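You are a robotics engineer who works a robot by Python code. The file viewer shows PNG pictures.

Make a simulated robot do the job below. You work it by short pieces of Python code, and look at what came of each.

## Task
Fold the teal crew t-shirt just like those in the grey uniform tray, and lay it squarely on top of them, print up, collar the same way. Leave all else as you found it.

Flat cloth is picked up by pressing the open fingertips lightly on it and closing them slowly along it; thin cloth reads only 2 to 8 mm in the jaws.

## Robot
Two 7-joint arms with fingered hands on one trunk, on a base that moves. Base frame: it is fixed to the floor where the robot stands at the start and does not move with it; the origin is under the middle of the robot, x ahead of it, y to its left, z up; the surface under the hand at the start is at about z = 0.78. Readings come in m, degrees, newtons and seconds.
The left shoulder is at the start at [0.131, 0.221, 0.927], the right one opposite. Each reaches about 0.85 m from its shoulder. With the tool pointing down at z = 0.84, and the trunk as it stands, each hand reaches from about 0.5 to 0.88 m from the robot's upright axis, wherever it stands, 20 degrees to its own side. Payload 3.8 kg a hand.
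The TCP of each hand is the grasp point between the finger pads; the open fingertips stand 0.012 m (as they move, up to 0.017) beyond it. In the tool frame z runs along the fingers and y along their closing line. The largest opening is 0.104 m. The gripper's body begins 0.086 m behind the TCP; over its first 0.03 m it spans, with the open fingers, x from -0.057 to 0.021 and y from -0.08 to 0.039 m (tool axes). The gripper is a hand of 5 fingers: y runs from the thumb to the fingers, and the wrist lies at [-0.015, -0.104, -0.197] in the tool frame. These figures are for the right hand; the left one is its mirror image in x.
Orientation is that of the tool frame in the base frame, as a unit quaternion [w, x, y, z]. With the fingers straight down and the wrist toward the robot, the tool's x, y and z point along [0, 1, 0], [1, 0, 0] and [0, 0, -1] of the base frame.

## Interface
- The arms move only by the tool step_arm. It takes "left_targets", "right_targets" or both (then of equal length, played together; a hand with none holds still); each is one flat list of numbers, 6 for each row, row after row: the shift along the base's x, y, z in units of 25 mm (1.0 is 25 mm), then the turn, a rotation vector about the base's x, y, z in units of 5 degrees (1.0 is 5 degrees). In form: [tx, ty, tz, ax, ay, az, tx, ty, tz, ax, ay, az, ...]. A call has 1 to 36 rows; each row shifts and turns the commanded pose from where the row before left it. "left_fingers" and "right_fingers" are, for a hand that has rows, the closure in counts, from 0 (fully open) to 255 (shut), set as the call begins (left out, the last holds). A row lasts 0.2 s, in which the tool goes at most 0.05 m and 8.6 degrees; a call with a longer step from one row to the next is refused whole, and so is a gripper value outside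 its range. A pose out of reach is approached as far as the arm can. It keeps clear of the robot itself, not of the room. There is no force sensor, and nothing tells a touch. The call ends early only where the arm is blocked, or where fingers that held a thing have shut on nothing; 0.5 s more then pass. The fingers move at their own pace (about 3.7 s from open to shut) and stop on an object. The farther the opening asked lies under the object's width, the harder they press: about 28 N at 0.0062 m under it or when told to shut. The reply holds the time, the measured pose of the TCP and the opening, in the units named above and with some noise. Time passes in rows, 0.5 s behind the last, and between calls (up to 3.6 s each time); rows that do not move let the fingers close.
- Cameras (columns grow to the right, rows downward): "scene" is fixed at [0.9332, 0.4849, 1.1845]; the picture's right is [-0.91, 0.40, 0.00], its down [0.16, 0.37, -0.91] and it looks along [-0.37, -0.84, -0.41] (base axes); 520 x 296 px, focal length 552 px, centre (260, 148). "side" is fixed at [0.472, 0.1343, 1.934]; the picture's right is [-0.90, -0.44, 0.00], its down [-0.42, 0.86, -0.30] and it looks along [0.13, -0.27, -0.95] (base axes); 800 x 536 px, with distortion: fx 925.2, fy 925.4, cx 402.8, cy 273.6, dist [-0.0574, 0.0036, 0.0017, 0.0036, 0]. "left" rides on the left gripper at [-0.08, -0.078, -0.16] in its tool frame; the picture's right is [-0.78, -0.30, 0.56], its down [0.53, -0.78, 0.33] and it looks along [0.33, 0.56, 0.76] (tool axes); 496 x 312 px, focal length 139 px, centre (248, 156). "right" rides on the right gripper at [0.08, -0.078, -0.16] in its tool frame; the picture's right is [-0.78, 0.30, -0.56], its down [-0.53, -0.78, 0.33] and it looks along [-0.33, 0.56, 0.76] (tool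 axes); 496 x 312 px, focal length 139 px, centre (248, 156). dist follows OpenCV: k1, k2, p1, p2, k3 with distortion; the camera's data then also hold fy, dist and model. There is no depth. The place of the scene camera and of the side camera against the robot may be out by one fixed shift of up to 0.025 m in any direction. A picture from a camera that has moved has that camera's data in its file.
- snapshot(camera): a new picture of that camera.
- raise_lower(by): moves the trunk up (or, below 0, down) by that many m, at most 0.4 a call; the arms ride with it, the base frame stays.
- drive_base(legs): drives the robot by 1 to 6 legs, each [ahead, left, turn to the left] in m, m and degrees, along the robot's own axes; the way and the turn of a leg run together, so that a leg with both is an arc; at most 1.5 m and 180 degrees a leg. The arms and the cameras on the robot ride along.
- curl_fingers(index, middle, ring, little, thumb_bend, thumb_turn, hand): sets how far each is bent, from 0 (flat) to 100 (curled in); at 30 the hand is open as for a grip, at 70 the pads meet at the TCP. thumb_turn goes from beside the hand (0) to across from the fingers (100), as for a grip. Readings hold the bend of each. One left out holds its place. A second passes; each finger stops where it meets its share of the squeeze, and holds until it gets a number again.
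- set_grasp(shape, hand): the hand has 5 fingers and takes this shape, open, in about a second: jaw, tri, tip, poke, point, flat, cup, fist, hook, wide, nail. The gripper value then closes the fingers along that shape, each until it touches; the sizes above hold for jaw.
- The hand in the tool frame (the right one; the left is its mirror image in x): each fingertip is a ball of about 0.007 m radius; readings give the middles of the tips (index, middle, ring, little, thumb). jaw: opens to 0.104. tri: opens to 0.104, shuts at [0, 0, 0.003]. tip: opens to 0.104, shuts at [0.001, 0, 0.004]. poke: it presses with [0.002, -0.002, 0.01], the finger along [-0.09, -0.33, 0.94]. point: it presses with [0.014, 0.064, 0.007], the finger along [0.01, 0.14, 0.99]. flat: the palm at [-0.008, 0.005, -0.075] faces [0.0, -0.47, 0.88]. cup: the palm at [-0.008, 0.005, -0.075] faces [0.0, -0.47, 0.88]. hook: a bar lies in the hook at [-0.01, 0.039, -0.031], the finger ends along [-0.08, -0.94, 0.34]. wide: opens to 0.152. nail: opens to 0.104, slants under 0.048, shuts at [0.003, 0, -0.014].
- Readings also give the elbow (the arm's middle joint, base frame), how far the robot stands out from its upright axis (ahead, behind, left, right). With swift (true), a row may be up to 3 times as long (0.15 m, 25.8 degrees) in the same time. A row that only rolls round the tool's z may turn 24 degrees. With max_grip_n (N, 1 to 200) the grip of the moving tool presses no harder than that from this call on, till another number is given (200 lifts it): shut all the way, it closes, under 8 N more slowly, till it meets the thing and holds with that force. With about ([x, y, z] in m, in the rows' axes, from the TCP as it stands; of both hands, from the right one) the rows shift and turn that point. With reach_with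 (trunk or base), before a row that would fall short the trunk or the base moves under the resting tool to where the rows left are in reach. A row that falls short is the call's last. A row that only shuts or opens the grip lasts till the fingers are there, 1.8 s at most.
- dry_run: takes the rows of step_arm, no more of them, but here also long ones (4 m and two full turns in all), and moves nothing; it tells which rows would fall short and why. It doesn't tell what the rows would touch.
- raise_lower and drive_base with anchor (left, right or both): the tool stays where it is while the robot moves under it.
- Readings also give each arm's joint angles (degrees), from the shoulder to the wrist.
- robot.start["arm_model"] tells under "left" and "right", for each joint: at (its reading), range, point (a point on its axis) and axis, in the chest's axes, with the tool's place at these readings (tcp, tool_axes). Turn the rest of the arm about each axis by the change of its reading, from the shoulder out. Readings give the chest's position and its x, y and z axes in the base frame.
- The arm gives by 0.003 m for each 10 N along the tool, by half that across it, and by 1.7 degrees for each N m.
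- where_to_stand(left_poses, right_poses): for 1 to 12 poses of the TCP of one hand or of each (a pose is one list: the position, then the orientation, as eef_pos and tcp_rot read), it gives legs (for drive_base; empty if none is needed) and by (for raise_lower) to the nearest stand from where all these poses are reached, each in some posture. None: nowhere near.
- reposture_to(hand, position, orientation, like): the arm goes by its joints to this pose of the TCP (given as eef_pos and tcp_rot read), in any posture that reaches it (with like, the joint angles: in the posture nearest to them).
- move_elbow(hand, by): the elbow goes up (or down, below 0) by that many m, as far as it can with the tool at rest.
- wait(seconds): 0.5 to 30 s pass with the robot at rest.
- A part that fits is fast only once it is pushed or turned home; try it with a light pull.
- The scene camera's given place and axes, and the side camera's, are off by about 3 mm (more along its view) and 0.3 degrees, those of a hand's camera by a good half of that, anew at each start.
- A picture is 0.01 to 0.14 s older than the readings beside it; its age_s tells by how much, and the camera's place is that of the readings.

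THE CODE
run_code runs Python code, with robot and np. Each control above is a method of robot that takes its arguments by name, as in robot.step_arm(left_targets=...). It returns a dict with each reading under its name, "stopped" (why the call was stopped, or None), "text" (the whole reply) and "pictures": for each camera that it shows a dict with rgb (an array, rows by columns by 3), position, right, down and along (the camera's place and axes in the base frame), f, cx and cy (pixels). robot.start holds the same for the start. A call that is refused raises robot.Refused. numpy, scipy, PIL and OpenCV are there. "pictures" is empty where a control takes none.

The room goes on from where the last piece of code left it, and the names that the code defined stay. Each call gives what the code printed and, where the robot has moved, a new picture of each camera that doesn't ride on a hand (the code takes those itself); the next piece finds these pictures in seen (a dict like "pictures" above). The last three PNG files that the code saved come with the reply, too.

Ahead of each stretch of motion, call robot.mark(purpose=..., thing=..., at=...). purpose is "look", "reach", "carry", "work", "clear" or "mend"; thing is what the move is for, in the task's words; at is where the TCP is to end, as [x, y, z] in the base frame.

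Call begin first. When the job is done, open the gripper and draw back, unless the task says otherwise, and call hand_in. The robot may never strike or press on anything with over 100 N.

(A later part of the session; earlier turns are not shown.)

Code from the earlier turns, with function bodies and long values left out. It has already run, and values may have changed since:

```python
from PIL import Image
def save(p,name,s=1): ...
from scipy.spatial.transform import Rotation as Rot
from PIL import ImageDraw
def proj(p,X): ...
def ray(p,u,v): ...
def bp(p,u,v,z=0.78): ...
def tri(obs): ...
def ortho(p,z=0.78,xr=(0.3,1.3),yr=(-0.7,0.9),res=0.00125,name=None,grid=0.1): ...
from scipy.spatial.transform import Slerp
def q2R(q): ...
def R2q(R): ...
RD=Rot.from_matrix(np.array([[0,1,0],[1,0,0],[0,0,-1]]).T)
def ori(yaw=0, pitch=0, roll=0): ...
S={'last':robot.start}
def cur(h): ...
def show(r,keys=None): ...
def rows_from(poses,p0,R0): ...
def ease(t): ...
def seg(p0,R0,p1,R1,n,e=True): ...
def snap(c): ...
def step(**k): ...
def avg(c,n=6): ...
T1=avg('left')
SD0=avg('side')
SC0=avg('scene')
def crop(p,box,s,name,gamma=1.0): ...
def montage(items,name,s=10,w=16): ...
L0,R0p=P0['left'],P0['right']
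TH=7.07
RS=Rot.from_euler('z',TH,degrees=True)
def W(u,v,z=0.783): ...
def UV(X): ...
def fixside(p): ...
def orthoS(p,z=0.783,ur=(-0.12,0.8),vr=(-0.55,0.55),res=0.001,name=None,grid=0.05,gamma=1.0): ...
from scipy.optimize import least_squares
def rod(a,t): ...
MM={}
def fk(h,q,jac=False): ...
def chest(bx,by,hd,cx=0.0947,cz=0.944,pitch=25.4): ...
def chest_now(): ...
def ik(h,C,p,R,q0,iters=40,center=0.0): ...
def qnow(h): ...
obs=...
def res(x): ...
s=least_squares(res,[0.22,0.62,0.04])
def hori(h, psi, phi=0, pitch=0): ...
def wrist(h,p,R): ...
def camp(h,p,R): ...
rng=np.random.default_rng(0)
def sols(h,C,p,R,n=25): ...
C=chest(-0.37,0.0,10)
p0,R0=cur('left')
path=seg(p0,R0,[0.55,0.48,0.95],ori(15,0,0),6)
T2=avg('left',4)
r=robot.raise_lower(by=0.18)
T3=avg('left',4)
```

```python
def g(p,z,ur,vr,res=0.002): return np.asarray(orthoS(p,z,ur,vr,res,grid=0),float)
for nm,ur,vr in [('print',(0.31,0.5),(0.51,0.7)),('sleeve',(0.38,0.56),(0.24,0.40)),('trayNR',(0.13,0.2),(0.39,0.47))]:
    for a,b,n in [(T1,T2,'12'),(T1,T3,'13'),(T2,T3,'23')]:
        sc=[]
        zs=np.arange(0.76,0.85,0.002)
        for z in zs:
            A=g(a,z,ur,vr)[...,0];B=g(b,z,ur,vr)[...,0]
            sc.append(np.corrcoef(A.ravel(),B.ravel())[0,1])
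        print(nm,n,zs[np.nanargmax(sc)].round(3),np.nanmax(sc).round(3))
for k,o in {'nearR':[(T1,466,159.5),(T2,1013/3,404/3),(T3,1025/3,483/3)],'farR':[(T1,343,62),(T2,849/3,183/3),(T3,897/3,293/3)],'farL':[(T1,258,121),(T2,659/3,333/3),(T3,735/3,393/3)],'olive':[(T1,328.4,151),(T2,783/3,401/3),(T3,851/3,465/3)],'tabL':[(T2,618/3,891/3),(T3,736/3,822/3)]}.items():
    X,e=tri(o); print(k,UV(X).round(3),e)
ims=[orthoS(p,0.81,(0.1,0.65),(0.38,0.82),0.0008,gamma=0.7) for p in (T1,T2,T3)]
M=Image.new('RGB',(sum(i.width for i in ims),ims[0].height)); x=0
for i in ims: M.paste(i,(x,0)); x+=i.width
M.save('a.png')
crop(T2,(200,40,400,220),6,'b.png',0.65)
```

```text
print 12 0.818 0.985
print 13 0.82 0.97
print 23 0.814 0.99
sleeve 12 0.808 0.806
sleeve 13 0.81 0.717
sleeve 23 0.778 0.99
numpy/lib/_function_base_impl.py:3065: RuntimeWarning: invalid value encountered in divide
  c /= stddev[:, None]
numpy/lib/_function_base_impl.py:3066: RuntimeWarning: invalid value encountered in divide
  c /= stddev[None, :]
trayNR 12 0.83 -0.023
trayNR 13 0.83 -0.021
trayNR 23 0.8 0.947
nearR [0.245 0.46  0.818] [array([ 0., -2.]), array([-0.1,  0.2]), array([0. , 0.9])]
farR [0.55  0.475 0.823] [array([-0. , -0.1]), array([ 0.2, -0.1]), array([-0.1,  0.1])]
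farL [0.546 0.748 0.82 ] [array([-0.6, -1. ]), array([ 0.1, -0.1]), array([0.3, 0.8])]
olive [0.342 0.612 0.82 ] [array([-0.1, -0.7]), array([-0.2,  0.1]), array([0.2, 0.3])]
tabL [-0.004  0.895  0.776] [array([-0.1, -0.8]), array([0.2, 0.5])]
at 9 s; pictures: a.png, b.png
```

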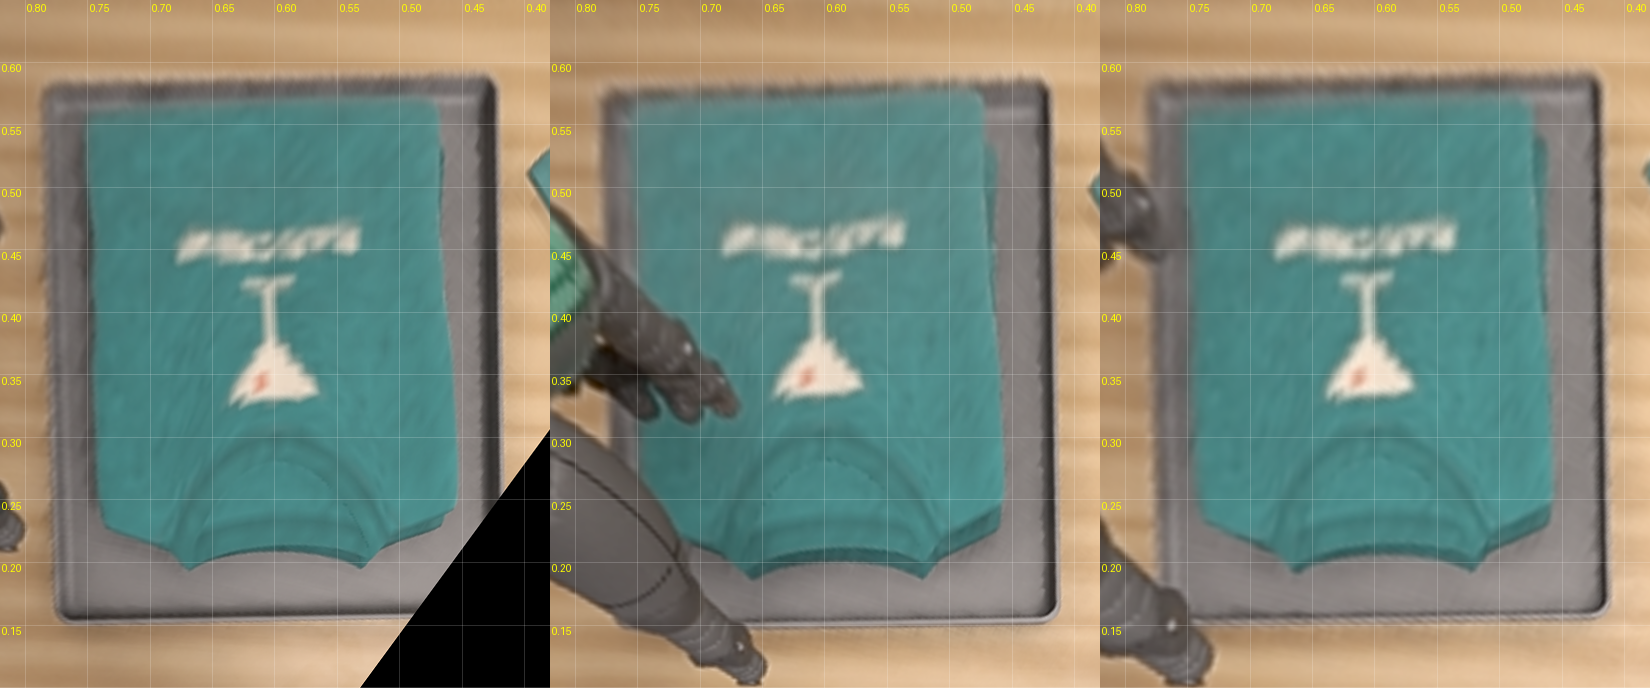

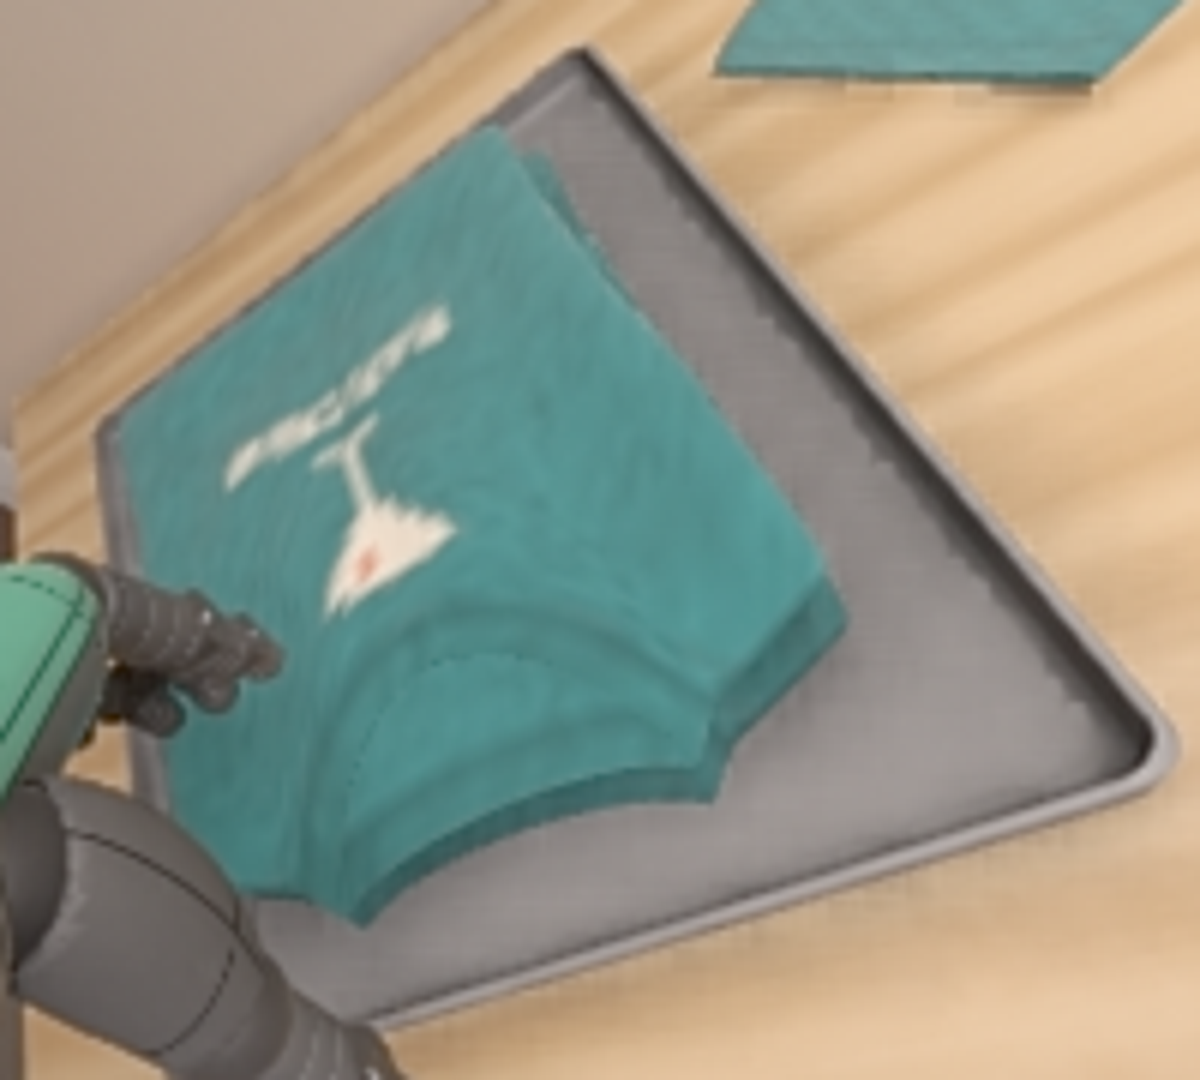

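```python
sd=fixside(seen['side']); sc=seen['scene']
for p,px in [(sd,(655,498)),(sd,(710,484)),(sc,(516.5,185))]:
    for y in (-0.11,-0.127,-0.14):
        d=ray(p,*px); o=p['position']; print(px,(o+d*(y-o[1])/d[1]).round(3))
CH=dict(cx=0.0121,cz=1.151,pitch=8.2)
for u0,v0,hd in [(-0.20,-0.03,0),(-0.24,-0.03,15),(-0.26,-0.03,25)]:
  C=chest(u0,v0,hd,**CH); print('----',u0,v0,hd,'shoulders',[(C[1]@np.array([0.0396,s*0.221,0])+C[0]).round(2) for s in (1,-1)])
  for h,p,R in [('right',[0.515,-0.36,0.79],hori('right',61,28)),('right',[0.515,0.06,0.81],hori('right',70,40)),('left',[0.035,-0.235,0.79],hori('left',-90,0)),('left',[0.035,-0.05,0.80],hori('left',-90,0))]:
    print(h,p,'wrist',(C[1].T@(wrist(h,p,R)-C[0])).round(3),'cam in chest',(C[1].T@(camp(h,p,R)-C[0])).round(3))
    for q,P in sols(h,C,p,R,12)[:4]: print('   ',np.degrees(q).round(0),P[3].round(2))
```

```text
(655, 498) [ 0.183 -0.11   0.574]
(655, 498) [ 0.163 -0.127  0.478]
(655, 498) [ 0.147 -0.14   0.404]
(710, 484) [ 0.182 -0.11   0.82 ]
(710, 484) [ 0.161 -0.127  0.741]
(710, 484) [ 0.146 -0.14   0.681]
(516.5, 185) [ 0.185 -0.11   0.739]
(516.5, 185) [ 0.164 -0.127  0.727]
(516.5, 185) [ 0.147 -0.14   0.717]
---- -0.2 -0.03 0 shoulders [array([-0.15,  0.19,  1.15]), array([-0.15, -0.25,  1.15])]
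right [0.515, -0.36, 0.79] wrist [ 0.603 -0.383 -0.095] cam in chest [ 0.569 -0.328 -0.178]
    [ 56.  25. -18.  46.  59. -56. -85.] [ 0.07 -0.37  0.99]
    [ 99.  -1. 137.  46. 109.  51.  41.] [ 0.14 -0.27  1.13]
    [ 61.  33. -41.  46.  78. -48. -81.] [ 0.07 -0.4   1.01]
right [0.515, 0.06, 0.81] wrist [ 0.579  0.032 -0.099] cam in chest [ 0.555  0.073 -0.193]
    [ 59. -16. -27.  40.  11. -39. -54.] [ 0.08 -0.16  0.99]
    [  70.   -6.  -66.   40. -145.   34.  147.] [ 0.11 -0.19  1.02]
    [ 59. -16. -28.  40.  12. -39. -54.] [ 0.08 -0.16  0.99]
    [  89.   -6. -114.   40.   66.  -21.  -10.] [ 0.13 -0.2   1.09]
left [0.035, -0.235, 0.79] wrist [ 0.259 -0.101 -0.128] cam in chest [ 0.17  -0.127 -0.179]
    [  71.    6.  -98.  109. -130.   54. -161.] [0.11 0.19 1.01]
left [0.035, -0.05, 0.8] wrist [ 0.257  0.084 -0.118] cam in chest [ 0.169  0.058 -0.169]
    [  19.   35.  -52.  137. -134.   77.  159.] [-0.08  0.34  0.9 ]
---- -0.24 -0.03 15 shoulders [array([-0.25,  0.2 ,  1.15]), array([-0.13, -0.23,  1.15])]
right [0.515, -0.36, 0.79] wrist [ 0.523 -0.534 -0.107] cam in chest [ 0.505 -0.469 -0.187]
    [  83.   59. -100.   51.  134.  -29.  -90.] [ 0.09 -0.41  1.09]
    [ 77.  59. -88.  51. 124. -31. -86.] [ 0.08 -0.42  1.08]
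right [0.515, 0.06, 0.81] wrist [ 0.606 -0.128 -0.095] cam in chest [ 0.594 -0.078 -0.187]
    [ 83.  19. -96.  53.  47. -28.  -7.] [ 0.15 -0.22  1.07]
    [ 103.    7. -144.   53.   56.  -11.   31.] [ 0.15 -0.17  1.15]
left [0.035, -0.235, 0.79] wrist [ 0.263 -0.173 -0.128] cam in chest [ 0.171 -0.173 -0.178]
    [  95.  -14. -114.   93.   80.  -30.    8.] [0.04 0.17 1.12]
left [0.035, -0.05, 0.8] wrist [ 0.309  0.006 -0.111] cam in chest [ 0.217  0.006 -0.162]
---- -0.26 -0.03 25 shoulders [array([-0.31,  0.19,  1.15]), array([-0.12, -0.21,  1.15])]
right [0.515, -0.36, 0.79] wrist [ 0.441 -0.624 -0.118] cam in chest [ 0.435 -0.555 -0.197]
    [ 84.  17. 106.  53. 142.  69.  45.] [ 0.16 -0.2   1.07]
    [ 43.  67. -40.  53. -75.  38.  97.] [ 0.08 -0.41  1.05]
    [ 72.  72. -88.  53. -46.  30.  88.] [ 0.09 -0.41  1.09]
right [0.515, 0.06, 0.81] wrist [ 0.593 -0.238 -0.097] cam in chest [ 0.59  -0.185 -0.188]
    [  63.   31.  -58.   62. -147.   38.  158.] [ 0.14 -0.23  1.01]
    [ 47.   1.   1.  62.   7. -49. -63.] [ 0.07 -0.13  0.94]
    [ 103.   26. -136.   62. -136.   17. -147.] [ 0.17 -0.19  1.15]
    [ 55.  24. -39.  62.  26. -43. -34.] [ 0.12 -0.21  0.97]
left [0.035, -0.235, 0.79] wrist [ 0.247 -0.223 -0.13 ] cam in chest [ 0.156 -0.206 -0.181]
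left [0.035, -0.05, 0.8] wrist [ 0.323 -0.055 -0.109] cam in chest [ 0.232 -0.038 -0.159]
    [  57.   15.  -80.  109. -110.   67.  149.] [-0.13  0.33  0.96]
    [ 26.   2. -54. 109.  47. -93. -47.] [-0.2   0.22  0.87]
at 9 s; pictures: none, as the robot has not moved
```

```python
def toW(p,R): return W(*p), RS*R
def base_now():
    r=S['last']; c=np.array(r['chest position']); ax=np.array(r['chest axes']); hd=np.degrees(np.arctan2(-ax[1][0],ax[1][1]))
    b=r['robot x, y, heading']; return np.array([b[0]+0.0047,b[1]-0.0027,0]),hd
def virt(p,R,st):
    # pose in the shirt frame for stand st=(u0,v0,hd) -> same pose relative to the robot as it stands now
    Rz=Rot.from_euler('z',st[2],degrees=True); b,hd=base_now(); Rn=Rot.from_euler('z',hd,degrees=True)
    return b+Rn.apply(Rz.inv().apply(np.asarray(p)-[st[0],st[1],0])), Rn*Rz.inv()*R
def dry(paths,st=None):
    k={}
    for h,pp in paths.items():
        ww=[virt(p,R,st) if st is not None else toW(p,R) for p,R in pp]
        k[h+'_targets']=rows_from(ww,*cur(h))
    r=robot.dry_run(**k); print('\n'.join(l for l in r['text'].split('\n') if 'fingertips at the last' not in l)); return r
def arc(h,g,e,o0,o1,hh,n,pw=1.2):
    out=[]
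    for i in range(1,n+1):
        t=i/n; t=0.6*t+0.4*ease(t); s=(1-np.cos(np.pi*t))/2; s=0.6*s+0.4*t
        p=np.array(g)*(1-s)+np.array(e)*s; p[2]+=hh*np.sin(np.pi*t)**pw if t<1 else 0
        out.append((p,hori(h,*(np.array(o0)*(1-t)+np.array(o1)*t))))
    return out
ST1=(-0.245,-0.05,12)
oR0=(61,26,0);oR1=(72,42,0);oL0=(-80,0,0);oL1=(-90,0,0)
PR=[([0.52,-0.345,0.86],hori('right',*oR0)),([0.52,-0.345,0.79],hori('right',*oR0)),([0.533,-0.325,0.79],hori('right',*oR0))]+arc('right',[0.533,-0.325,0.79],[0.533,0.045,0.805],oR0,oR1,0.14,10)+[([0.533,0.09,0.81],hori('right',*oR1))]
PL=[([0.03,-0.22,0.86],hori('left',*oL0)),([0.03,-0.22,0.79],hori('left',*oL0)),([0.03,-0.2,0.79],hori('left',*oL0))]+arc('left',[0.03,-0.2,0.79],[0.03,-0.085,0.80],oL0,oL1,0.045,10)+[([0.03,-0.03,0.81],hori('left',*oL1))]
for st in [ST1,(-0.245,-0.08,15),(-0.22,-0.04,0)]:
    print(st); dry({'left':PL,'right':PR},st)
def track(h,pp,C,q0):
    q=q0
    for p,R in pp:
        q,e,P=ik(h,C,p,R,q,iters=60,center=0.2); print('  ',np.round(p,2),np.degrees(q).round(0),round(e,4),'elb',P[3].round(2))
    return q
```

```text
(-0.245, -0.05, 12)
right hand would fall short: row 1, 2, 3, 4, 5, 6, 7, 8, 9, 10, 11, 12, 13, 14 (row 1: joint 7 at its end (1 is at the shoulder); short by 0.226 m and 34.0 degrees; the last pose is in reach with the trunk moved by -0.1 m; with reach_with the robot looks for a place from which the rows are in reach)
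(-0.245, -0.08, 15)
right hand would fall short: row 1, 2, 3, 4, 5, 6, 7, 8, 9, 10, 11, 12, 13, 14 (row 1: joint 7 at its end (1 is at the shoulder); short by 0.213 m and 31.0 degrees; the last pose is in reach with the trunk moved by -0.1 m; with reach_with the robot looks for a place from which the rows are in reach)
(-0.22, -0.04, 0)
right hand would fall short: row 1, 2, 3, 4, 5, 6, 7, 8, 9, 10, 11, 12, 13, 14 (row 1: joint 7 at its end (1 is at the shoulder); short by 0.22 m and 38.0 degrees; the last pose is in reach with the trunk moved by -0.15 m; with reach_with the robot looks for a place from which the rows are in reach)
at 9 s; pictures: scene, side
```

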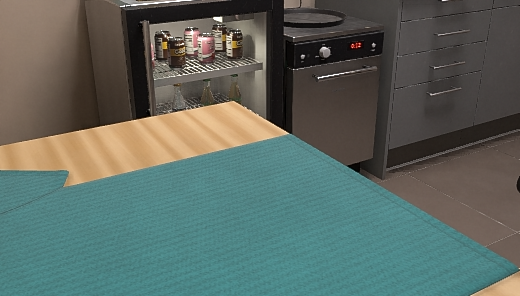

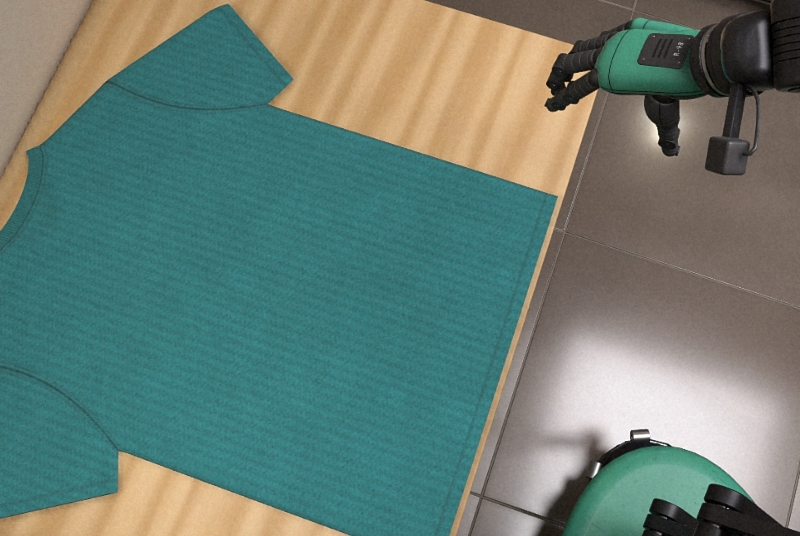

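```python
C=chest(*ST1,**CH)
print('right'); qR=track('right',PR,C,np.radians([75,50,-70,50,100,-40,-80]))
print('left'); 
pl0=(np.array([0.2,0.45,1.128]),hori('left',20)); 
qL=track('left',seg(*pl0,*PL[0],4)+PL[1:],C,qnow('left'))
print(robot.where_to_stand(right_poses=[list(map(float,W(*p)))+R2q(RS*R) for p,R in PR[1::2]],left_poses=[list(map(float,W(*p)))+R2q(RS*R) for p,R in PL[1::2]])['text'])
```

```text
right
   [ 0.52 -0.34  0.86] [ 77.  53. -70.  53.  99. -44. -70.] 0.0 elb [ 0.08 -0.43  1.08]
   [ 0.52 -0.34  0.79] [ 70.  47. -67.  43. 104. -39. -79.] 0.0 elb [ 0.09 -0.41  1.05]
   [ 0.53 -0.32  0.79] [ 72.  42. -67.  38. 102. -40. -80.] 0.0 elb [ 0.1  -0.38  1.05]
   [ 0.53 -0.31  0.81] [ 73.  45. -69.  45.  98. -39. -73.] 0.0 elb [ 0.09 -0.4   1.06]
   [ 0.53 -0.29  0.85] [ 77.  48. -71.  54.  93. -40. -64.] 0.0 elb [ 0.09 -0.41  1.07]
   [ 0.53 -0.25  0.89] [ 81.  48. -73.  60.  86. -42. -55.] 0.0 elb [ 0.1  -0.41  1.09]
   [ 0.53 -0.2   0.92] [ 85.  45. -75.  64.  79. -43. -46.] 0.0 elb [ 0.11 -0.39  1.1 ]
   [ 0.53 -0.14  0.94] [ 87.  40. -77.  65.  73. -43. -39.] 0.0 elb [ 0.12 -0.37  1.11]
   [ 0.53 -0.08  0.93] [ 87.  33. -79.  63.  67. -42. -34.] 0.0 elb [ 0.13 -0.33  1.1 ]
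   [ 0.53 -0.03  0.9 ] [ 85.  25. -81.  57.  61. -38. -30.] 0.0 elb [ 0.14 -0.29  1.09]
   [0.53 0.01 0.86] [ 83.  17. -82.  49.  57. -33. -29.] 0.0 elb [ 0.14 -0.26  1.07]
   [0.53 0.03 0.83] [ 80.  10. -83.  39.  56. -28. -31.] 0.0 elb [ 0.13 -0.22  1.06]
   [0.53 0.04 0.8 ] [ 78.   5. -82.  31.  58. -24. -36.] 0.0 elb [ 0.12 -0.19  1.05]
   [0.53 0.09 0.81] [ 80.  -6. -88.  17.  67. -21. -40.] 0.0086 elb [ 0.11 -0.14  1.06]
left
   [0.17 0.31 1.07] [ 69.  72. -34. 120.  77. -86.  29.] 0.0 elb [-0.19  0.47  1.11]
   [0.12 0.12 0.99] [ 65.  56. -47. 139.  70. -81.  31.] 0.0001 elb [-0.13  0.44  1.06]
   [ 0.06 -0.08  0.91] [ 65.  25. -72. 131.  53. -77.  24.] 0.0 elb [-0.03  0.32  1.  ]
   [ 0.03 -0.22  0.86] [ 65.   1. -84. 110.  53. -69.  11.] 0.0 elb [0.   0.21 0.99]
   [ 0.03 -0.22  0.79] [ 60.   3. -90. 105.  47. -61.   8.] 0.0 elb [-0.01  0.21  0.96]
   [ 0.03 -0.2   0.79] [ 60.   7. -89. 108.  48. -61.   7.] 0.0 elb [-0.02  0.23  0.96]
   [ 0.03 -0.2   0.8 ] [ 60.   8. -89. 109.  49. -61.   6.] 0.0 elb [-0.02  0.23  0.97]
   [ 0.03 -0.19  0.81] [ 61.   9. -87. 111.  51. -63.   5.] 0.0 elb [-0.01  0.24  0.97]
   [ 0.03 -0.18  0.82] [ 62.  11. -86. 114.  54. -64.   4.] 0.0 elb [-0.01  0.25  0.98]
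   [ 0.03 -0.16  0.83] [ 63.  14. -85. 117.  57. -64.   2.] 0.0 elb [-0.01  0.27  0.98]
   [ 0.03 -0.14  0.84] [ 64.  17. -84. 119.  59. -64.  -0.] 0.0 elb [-0.02  0.28  0.99]
   [ 0.03 -0.12  0.84] [ 64.  21. -83. 121.  61. -64.  -3.] 0.0 elb [-0.03  0.3   0.99]
   [ 0.03 -0.11  0.83] [ 63.  24. -83. 122.  63. -62.  -7.] 0.0 elb [-0.03  0.32  0.99]
   [ 0.03 -0.1   0.82] [ 63.  26. -84. 122.  64. -61. -10.] 0.0 elb [-0.04  0.33  0.99]
   [ 0.03 -0.09  0.81] [ 62.  28. -84. 121.  64. -60. -13.] 0.0 elb [-0.05  0.33  0.99]
   [ 0.03 -0.08  0.8 ] [ 61.  29. -85. 121.  65. -59. -15.] 0.0 elb [-0.05  0.33  0.98]
   [ 0.03 -0.03  0.81] [ 62.  40. -82. 126.  71. -58. -21.] 0.0 elb [-0.08  0.38  1.  ]
legs: [[0.225, -0.225, 0.0], [0.0, 0.0, 30.0]]
by: -0.1
at 9 s; pictures: scene, side
```

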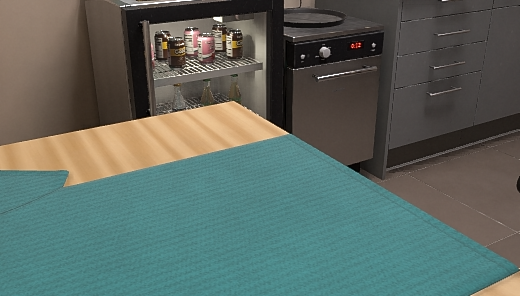

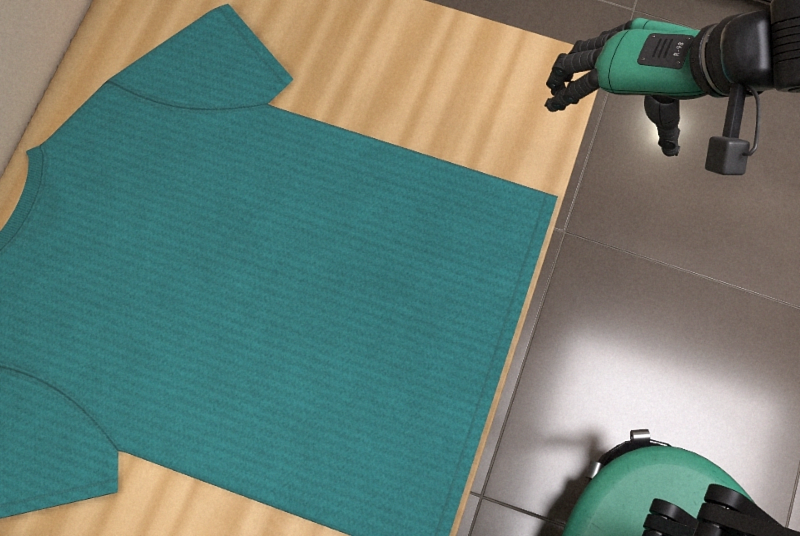

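```python
def stand():
    b,hd=base_now(); return np.r_[UV(b)[:2],hd-TH]
def leg_to(st):
    b,hd=base_now(); T=W(st[0],st[1],0); D=Rot.from_euler('z',-hd,degrees=True).apply(T-b)[:2]
    th=np.radians(st[2]+TH-hd)
    if abs(th)>1e-3:
        V=np.array([[np.sin(th),-(1-np.cos(th))],[1-np.cos(th),np.sin(th)]])/th; D=np.linalg.solve(V,D)
    return [float(D[0]),float(D[1]),float(np.degrees(th))]
ST1=(-0.248,-0.03,18)
print(stand(),leg_to(ST1))
robot.mark(purpose='reach',thing='teal t-shirt, right sleeve and hem corner',at=[float(x) for x in W(0.52,-0.345,0.79)])
r=robot.drive_base(legs=[leg_to(ST1)]); S['last']=r; print(r['text']); print(stand())
for h in ['left','right']: print(h,UV(cur(h)[0]))
```

```text
[-0.43792539  0.18934032 -7.06427042] [0.16950918127409825, -0.23833563809680197, 25.06427042206779]
time: 11.5
left_eef_pos: [0.509, 0.4719, 1.1303]
left_tcp_rot: [0.0, 0.418, 0.908, 0.001]
left_gripper_width: 0.1037
left_shape: jaw
left_bend: [30.0, 30.0, 30.0, 30.0, 30.0, 97.0]
left_fingertips: [[-0.0061, 0.0589, 0.0029], [0.0115, 0.0584, 0.0046], [0.0283, 0.0599, 0.0006], [0.0427, 0.0568, -0.0194], [0.0001, -0.0591, 0.0016]]
left_joint angles: [81.4, 67.5, -35.6, 84.7, 62.7, -93.2, 19.8]
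left_elbow: [0.171, 0.3181, 1.1321]
right_eef_pos: [0.7672, -0.2908, 1.1332]
right_tcp_rot: [0.0, 0.538, 0.843, 0.004]
right_gripper_width: 0.1037
right_shape: jaw
right_bend: [30.0, 30.0, 30.0, 30.0, 30.0, 97.0]
right_fingertips: [[0.0062, 0.058, 0.0022], [-0.0116, 0.0595, 0.0048], [-0.0276, 0.0592, 0.0003], [-0.0432, 0.0564, -0.0188], [-0.0006, -0.0582, 0.002]]
right_joint angles: [15.1, 115.1, 14.7, 117.7, -78.0, 64.5, -144.8]
right_elbow: [0.477, -0.6059, 1.279]
trunk travel left (down, up): [-0.224, 0.233]
robot x, y, heading: [0.211, -0.1996, 25.3]
stands out: [0.62, 0.39, 0.55, 0.56]
chest position: [0.226, -0.192, 1.1512]
chest axes: [[0.8957, 0.421, -0.1432], [-0.4253, 0.9051, 0.0008], [0.1299, 0.0602, 0.9897]]
[-0.24886417 -0.03795794 18.0984949 ]
left [0.12518753 0.59501588 1.1303    ]
right [ 0.28754977 -0.19366469  1.1332    ]
at 11 s; pictures: scene, side
```

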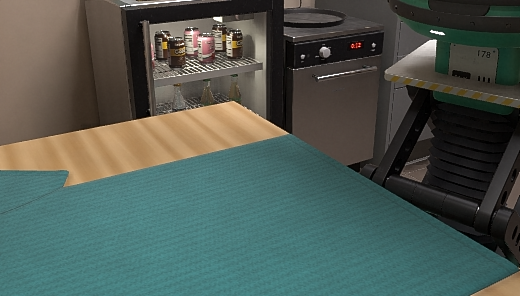

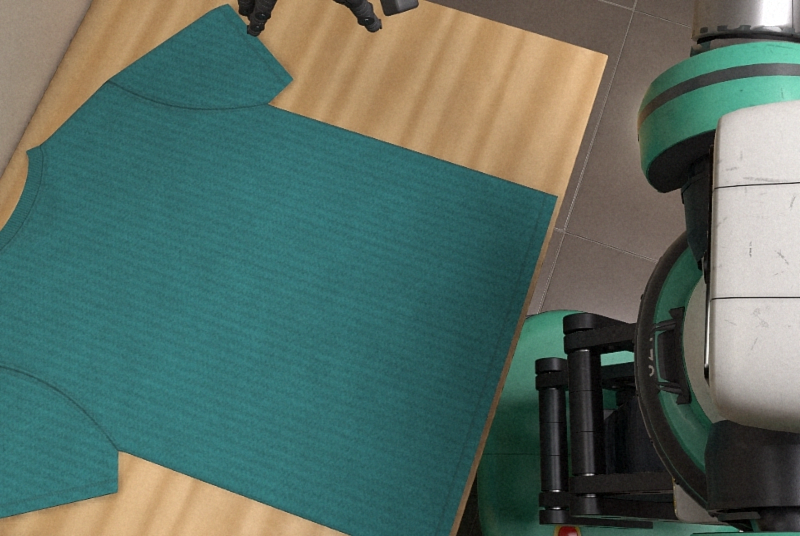

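```python
def chestS():
    c,A=chest_now(); return UV(c), RS.inv().as_matrix()@A
C=chestS()
goal=(np.array([0.47,-0.35,0.92]),hori('right',58,24))
for seed in ([77,53,-70,53,99,-44,-70],[50,80,-30,80,60,-60,-40],[60,75,-50,70,-90,44,110],[40,90,-10,70,-100,44,-170]):
    qg,e,P=ik('right',C,*goal,np.radians(seed),iters=80,center=0.2); print(np.degrees(qg).round(0),round(e,4),P[3].round(2))
    q0=qnow('right')
    print(np.array([C[1]@fk('right',q0+(qg-q0)*t)[0]+C[0] for t in np.linspace(0,1,9)]).round(2).T)
```

```text
[ 76.  78. -70.  77.  99. -46. -55.] 0.0 [ 0.04 -0.47  1.12]
[[ 0.29  0.29  0.33  0.39  0.46  0.52  0.54  0.52  0.47]
 [-0.19 -0.15 -0.15 -0.2  -0.3  -0.39 -0.43 -0.41 -0.35]
 [ 1.13  1.17  1.24  1.31  1.31  1.24  1.12  1.    0.92]]
[ 46.  71. -29.  77.  86. -55. -55.] 0.0 [ 0.04 -0.46  1.08]
[[ 0.29  0.3   0.33  0.39  0.46  0.51  0.54  0.52  0.47]
 [-0.19 -0.14 -0.13 -0.19 -0.29 -0.39 -0.44 -0.42 -0.35]
 [ 1.13  1.18  1.26  1.34  1.35  1.28  1.15  1.02  0.92]]
[ 60.  76. -50.  77. -87.  49. 125.] 0.0 [ 0.03 -0.47  1.1 ]
[[ 0.29  0.33  0.37  0.41  0.45  0.47  0.47  0.47  0.47]
 [-0.19 -0.21 -0.24 -0.28 -0.33 -0.36 -0.38 -0.37 -0.35]
 [ 1.13  1.14  1.15  1.14  1.11  1.07  1.01  0.96  0.92]]
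[  24.   96.  -33.  105. -136.   21. -169.] 0.0978 [-0.02 -0.5   1.16]
[[ 0.29  0.32  0.35  0.38  0.4   0.41  0.42  0.43  0.43]
 [-0.19 -0.22 -0.25 -0.27 -0.29 -0.31 -0.32 -0.33 -0.34]
 [ 1.13  1.12  1.1   1.07  1.05  1.02  0.98  0.95  0.92]]
at 11 s; pictures: none, as the robot has not moved
```

```python
def curS(h):
    p,R=cur(h); return UV(p), RS.inv()*R
def tipsS(h):
    p,R=curS(h); return p+R.apply(np.array(S['last'][h+'_fingertips']))
CMD={}
def play(paths,fingers={},fromcmd=False,**kw):
    k=dict(kw); n=max(len(p) for p in paths.values())
    for h,pp in paths.items():
        pp=list(pp)+[pp[-1]]*(n-len(pp))
        p0,R0=toW(*CMD[h]) if (fromcmd and h in CMD) else cur(h)
        k[h+'_targets']=rows_from([toW(p,R) for p,R in pp],p0,R0)
        if h in fingers: k[h+'_fingers']=int(fingers[h])
    r=step(**k)
    for h,pp in paths.items(): CMD[h]=(np.array(pp[-1][0],float),pp[-1][1])
    for l in r['text'].split('\n'):
        if any(w in l for w in ['reach','short','blocked','clear','nothing','back']): print('!!',l)
    for h in paths: rep(h)
    return r
def rep(h):
    p,R=curS(h); r=S['last']
    s='%s t=%.1f p=%s w=%.4f q=%s'%(h,r['time'],p.round(4),r[h+'_gripper_width'],np.round(r[h+'_joint angles']).astype(int))
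    if h in CMD: s+=' err=%s rot=%.1f'%(((p-CMD[h][0])*1000).round(1),np.degrees((R*CMD[h][1].inv()).magnitude()))
    print(s)
p,R=toW(*goal)
r=robot.reposture_to(hand='right',position=[float(x) for x in p],orientation=R2q(R),like=[65,75,-55,77,94,-50,-55]); S['last']=r
print(r['stopped']); rep('right')
gR=(np.array([0.532,-0.348,0.83]),hori('right',58,24,0))
gL=(np.array([0.03,-0.224,0.83]),hori('left',-85,0,0))
pl=curS('left'); pr=curS('right')
mid=(np.array([0.10,0.05,0.98]),hori('left',-45))
def spline(pts,n):
    # smooth path through (p,R) knots, by chord length
    from scipy.interpolate import CubicSpline
    P=np.array([p for p,R in pts],float); Rs=Rot.concatenate([R for p,R in pts])
    d=np.r_[0,np.cumsum(np.maximum(np.linalg.norm(np.diff(P,axis=0),axis=1),[0.3*(Rs[i+1]*Rs[i].inv()).magnitude() for i in range(len(pts)-1)])+1e-6)]; d/=d[-1]
    cs=CubicSpline(d,P,bc_type='natural'); sl=Slerp(d,Rs); o=[]
    for i in range(1,n+1):
        t=i/n; t=min(1,0.5*t+0.5*ease(t)); o.append((cs(t),sl(t)))
    return o
PL=spline([pl,mid,(np.array([0.04,-0.19,0.88]),hori('left',-80)),gL],26); PR=seg(*pr,*gR,26)
dry({'left':PL,'right':PR})
```

```text
None
right t=15.6 p=[ 0.4701 -0.3501  0.9194] w=0.1037 q=[ 61  76 -51  77  94 -49 -55]
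every row is in reach
at 16 s; pictures: scene, side
```

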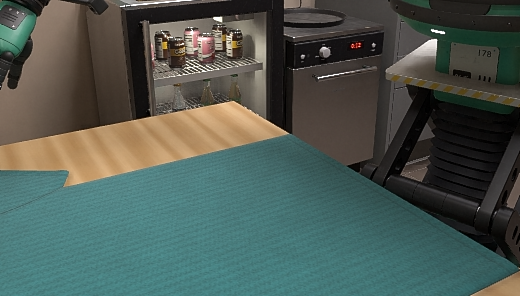

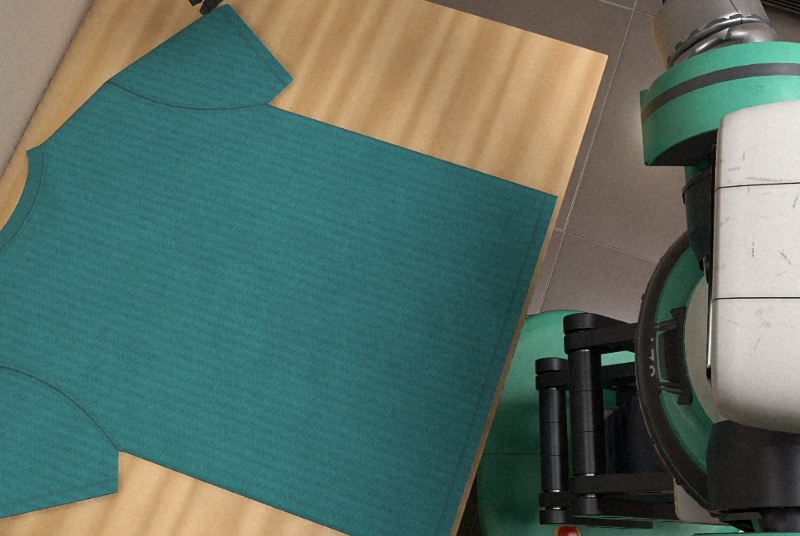

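```python
gR=(np.array([0.532,-0.348,0.815]),hori('right',58,24,0))
gL=(np.array([0.03,-0.224,0.815]),hori('left',-85,0,0))
PL=spline([pl,(np.array([0.13,0.10,0.98]),hori('left',-40)),(np.array([0.045,-0.19,0.875]),hori('left',-80)),gL],26); PR=seg(*pr,*gR,26)
r=play({'left':PL,'right':PR},{'left':135,'right':125})
for h in ['left','right']:
    print(h,r[h+'_bend'],r[h+'_fingertips']); print(tipsS(h).round(4))
def hands(s=2,gamma=0.75,name='hands.png',box=None):
    global HL,HR
    HL=snap('left');HR=snap('right'); ims=[]
    for p,b in ((HL,(150,60,370,290)),(HR,(126,60,346,290))):
        a=(np.clip(np.asarray(p['rgb'],float)/255,0,1)**gamma*255).astype(np.uint8); im=Image.fromarray(a)
        if box: im=im.crop(b)
        ims.append(im.resize((int(im.width*s),int(im.height*s)),Image.BICUBIC))
    M=Image.new('RGB',(ims[0].width*2,ims[0].height)); M.paste(ims[0],(0,0)); M.paste(ims[1],(ims[0].width,0)); M.save(name)
hands(1.7)
```

```text
left t=21.2 p=[ 0.0296 -0.2244  0.8142] w=0.0481 q=[ 63  -8 -90  96  57 -61  -2] err=[-0.4 -0.4 -0.8] rot=0.3
right t=21.2 p=[ 0.5321 -0.3474  0.8151] w=0.0517 q=[ 63  54 -50  44  95 -46 -76] err=[0.1 0.6 0.1] rot=0.2
left [51.0, 51.0, 51.0, 51.0, 53.0, 100.0] [[-0.0055, 0.0303, 0.0037], [0.0105, 0.0321, 0.0038], [0.0272, 0.0324, 0.0006], [0.0428, 0.0345, -0.0118], [-0.0004, -0.032, 0.0032]]
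[[ 0.0268 -0.255   0.8104]
 [ 0.0428 -0.2554  0.8103]
 [ 0.0595 -0.2543  0.8134]
 [ 0.0753 -0.255   0.8258]
 [ 0.0264 -0.1925  0.8111]]
right [50.0, 50.0, 49.0, 49.0, 50.0, 100.0] [[0.0061, 0.0333, 0.0042], [-0.011, 0.0325, 0.0035], [-0.0272, 0.0338, -0.0003], [-0.0423, 0.0362, -0.0117], [-0.0009, -0.034, 0.0039]]
[[ 0.5465 -0.3171  0.8088]
 [ 0.559  -0.3259  0.8164]
 [ 0.5709 -0.3318  0.8266]
 [ 0.5799 -0.3346  0.8431]
 [ 0.5161 -0.3776  0.8119]]
at 21 s; pictures: scene, side, hands.png
```

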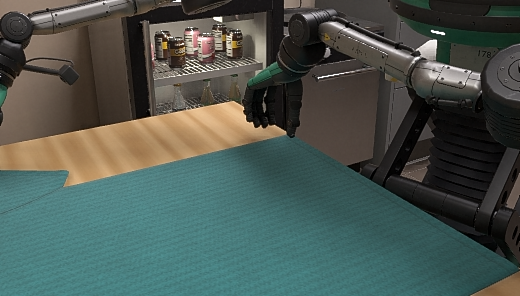

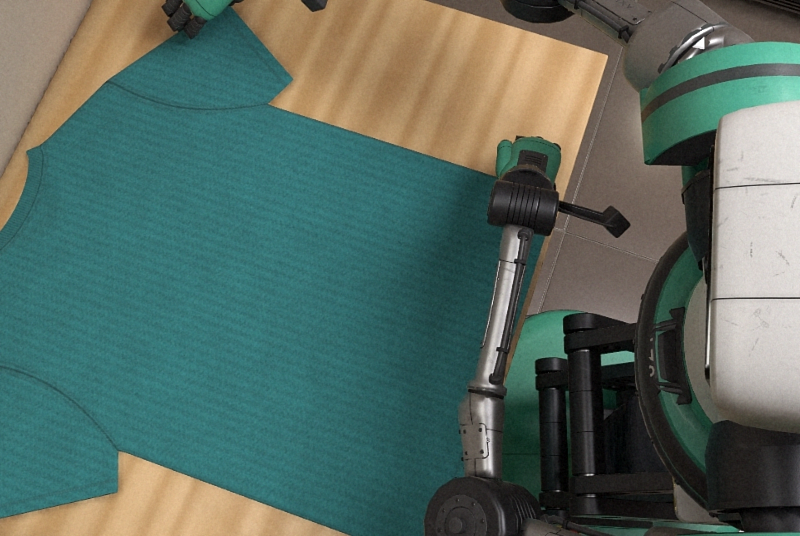

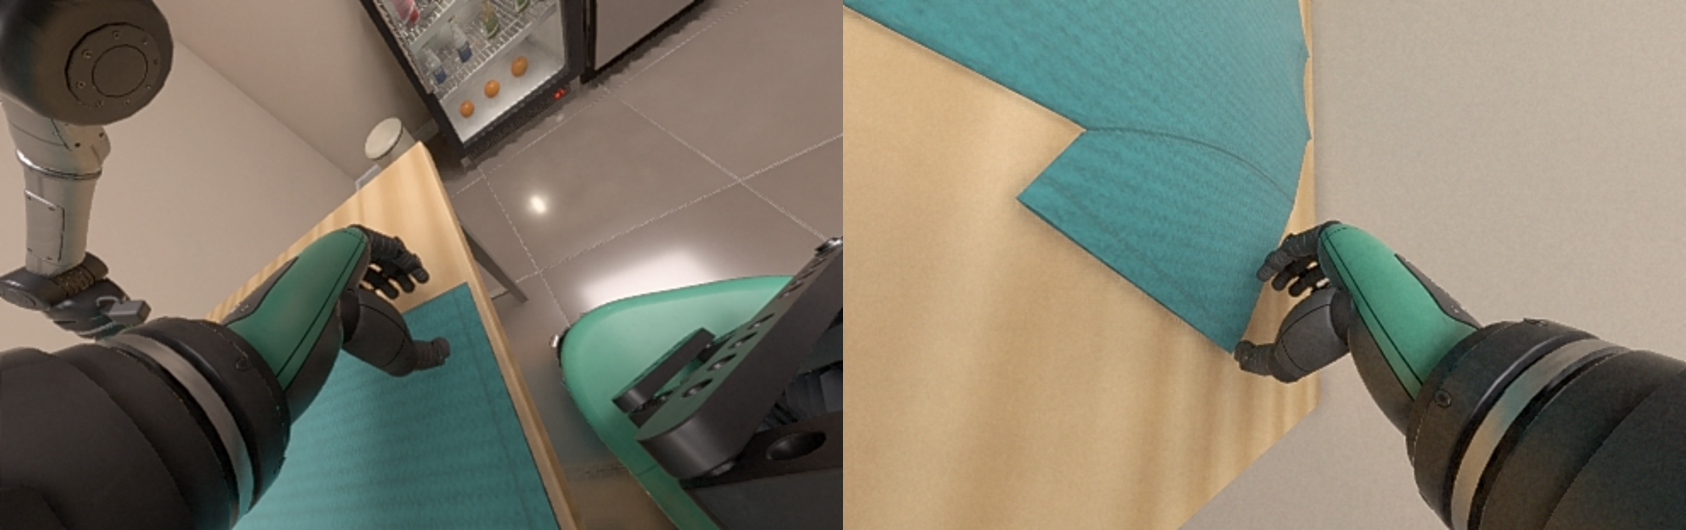

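```python
def mark_ortho(p,h,z,ur,vr,res=0.0005):
    im=orthoS(p,z,ur,vr,res,grid=0.02,gamma=0.7); d=ImageDraw.Draw(im)
    for t in tipsS(h):
        x=(vr[1]-t[1])/res;y=(ur[1]-t[0])/res; rr=0.007/res; d.ellipse([x-rr,y-rr,x+rr,y+rr],outline='red')
    return im
def side_by(ims,name):
    M=Image.new('RGB',(sum(i.width for i in ims),max(i.height for i in ims))); x=0
    for i in ims: M.paste(i,(x,0)); x+=i.width
    M.save(name)
side_by([mark_ortho(HL,'left',0.783,(-0.06,0.2),(-0.34,-0.08)),mark_ortho(HR,'right',0.783,(0.36,0.66),(-0.46,-0.18))],'a.png')
print(UV(tri([(HL,468/1.7,282/1.7),(fixside(SD0),557.7,196.5)])[0]), UV(tri([(HR,(1086-843)/1.7,129/1.7),(fixside(SD0),268.5,103.5)])[0]),UV(tri([(HR,(1017-843)/1.7,199/1.7),(fixside(SD0),293,79.3)])[0]))
print('table corner',UV(tri([(HL,420/1.7,141/1.7),(fixside(SD0),607.8,55.2)])[0]))
crop(HR,(60,40,300,240),5,'b.png',0.7)
```

```text
[ 4.22681979e-04 -2.50763238e-01  7.77940256e-01] [ 0.4155167  -0.25171481  0.78928211] [ 0.39571498 -0.29777866  0.79048416]
table corner [-0.00679443 -0.49095199  0.77001176]
at 21 s; pictures: a.png, b.png
```

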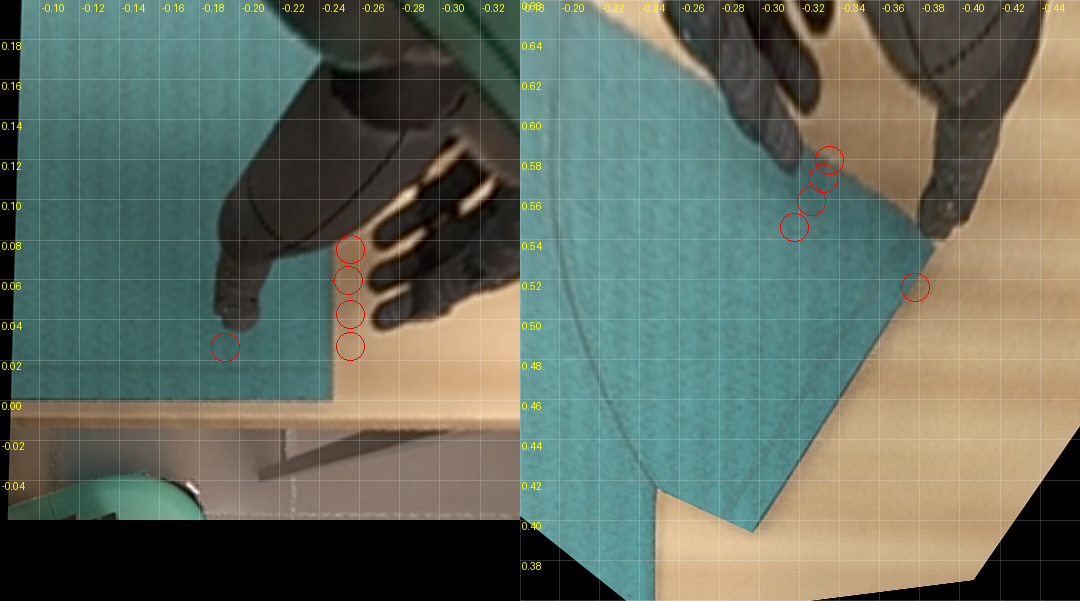

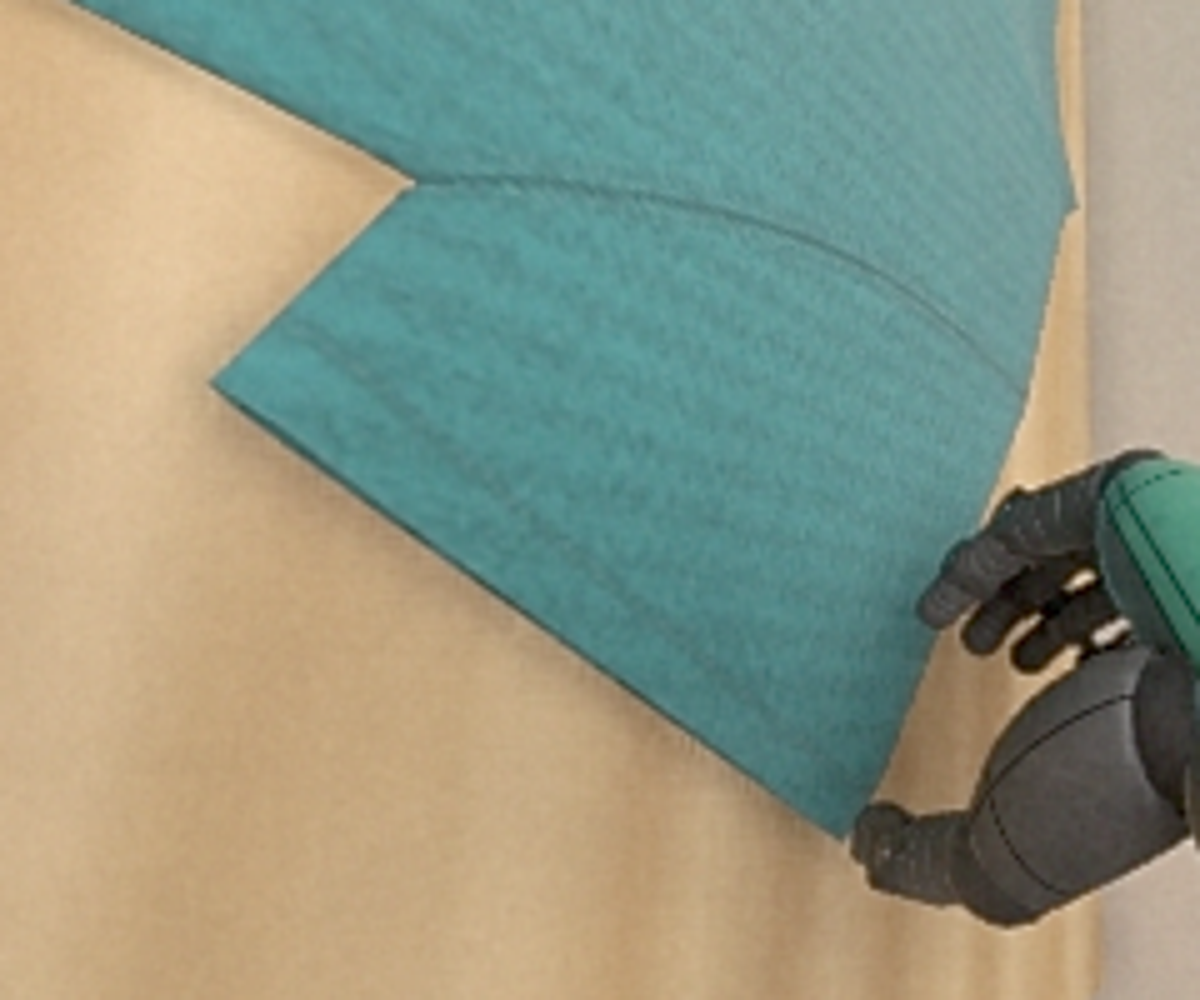

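```python
def touch(h):
    p,R=curS(h); t=np.array(S['last'][h+'_fingertips'])
    print('   bend',S['last'][h+'_bend'],'tipz',tipsS(h)[:,2].round(4))
oL=hori('left',-85,0,0); oR=hori('right',58,24,2.5)
pL=np.array([0.028,-0.222,0.796]); pR=np.array([0.531,-0.348,0.801])
r=play({'left':seg(*CMD['left'],pL,oL,4),'right':seg(*CMD['right'],pR,oR,4)},fromcmd=True)
touch('left');touch('right')
for i in range(2):
    pL=pL-[0,0,0.003];pR=pR-[0,0,0.003]
    r=play({'left':[(pL,oL)],'right':[(pR,oR)]},fromcmd=True); touch('left');touch('right')
hands(3.5,box=True)
```

```text
left t=22.7 p=[ 0.0273 -0.2219  0.7955] w=0.0481 q=[ 62  -7 -91  96  56 -59  -2] err=[-0.7  0.1 -0.5] rot=0.2
right t=22.7 p=[ 0.5312 -0.3478  0.8017] w=0.0521 q=[ 60  53 -47  43  98 -44 -80] err=[0.2 0.2 0.7] rot=0.2
   bend [51.0, 51.0, 51.0, 51.0, 53.0, 100.0] tipz [0.7917 0.7916 0.7948 0.8071 0.7924]
   bend [50.0, 50.0, 49.0, 49.0, 50.0, 100.0] tipz [0.7967 0.8044 0.8145 0.8312 0.7971]
left t=23.3 p=[ 0.0272 -0.2222  0.7942] w=0.0483 q=[ 62  -7 -92  96  56 -59  -3] err=[-0.8 -0.2  1.2] rot=0.2
right t=23.3 p=[ 0.5314 -0.3476  0.8011] w=0.0524 q=[ 60  53 -47  42  98 -44 -80] err=[0.4 0.4 3.1] rot=0.2
   bend [51.0, 51.0, 51.0, 51.0, 52.0, 100.0] tipz [0.7904 0.7903 0.7935 0.8058 0.7909]
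   bend [50.0, 50.0, 49.0, 49.0, 50.0, 100.0] tipz [0.7967 0.8039 0.814  0.8307 0.7971]
left t=24.1 p=[ 0.0267 -0.2228  0.7935] w=0.0494 q=[ 62  -7 -92  95  56 -59  -3] err=[-1.3 -0.8  3.5] rot=0.3
right t=24.1 p=[ 0.5311 -0.3471  0.8008] w=0.0526 q=[ 60  53 -47  42  98 -44 -80] err=[0.1 0.9 5.8] rot=0.5
   bend [51.0, 51.0, 51.0, 51.0, 51.0, 100.0] tipz [0.7896 0.7895 0.7927 0.8051 0.7906]
   bend [50.0, 50.0, 49.0, 49.0, 49.0, 100.0] tipz [0.7965 0.8038 0.8139 0.8307 0.7972]
at 25 s; pictures: scene, side, hands.png
```

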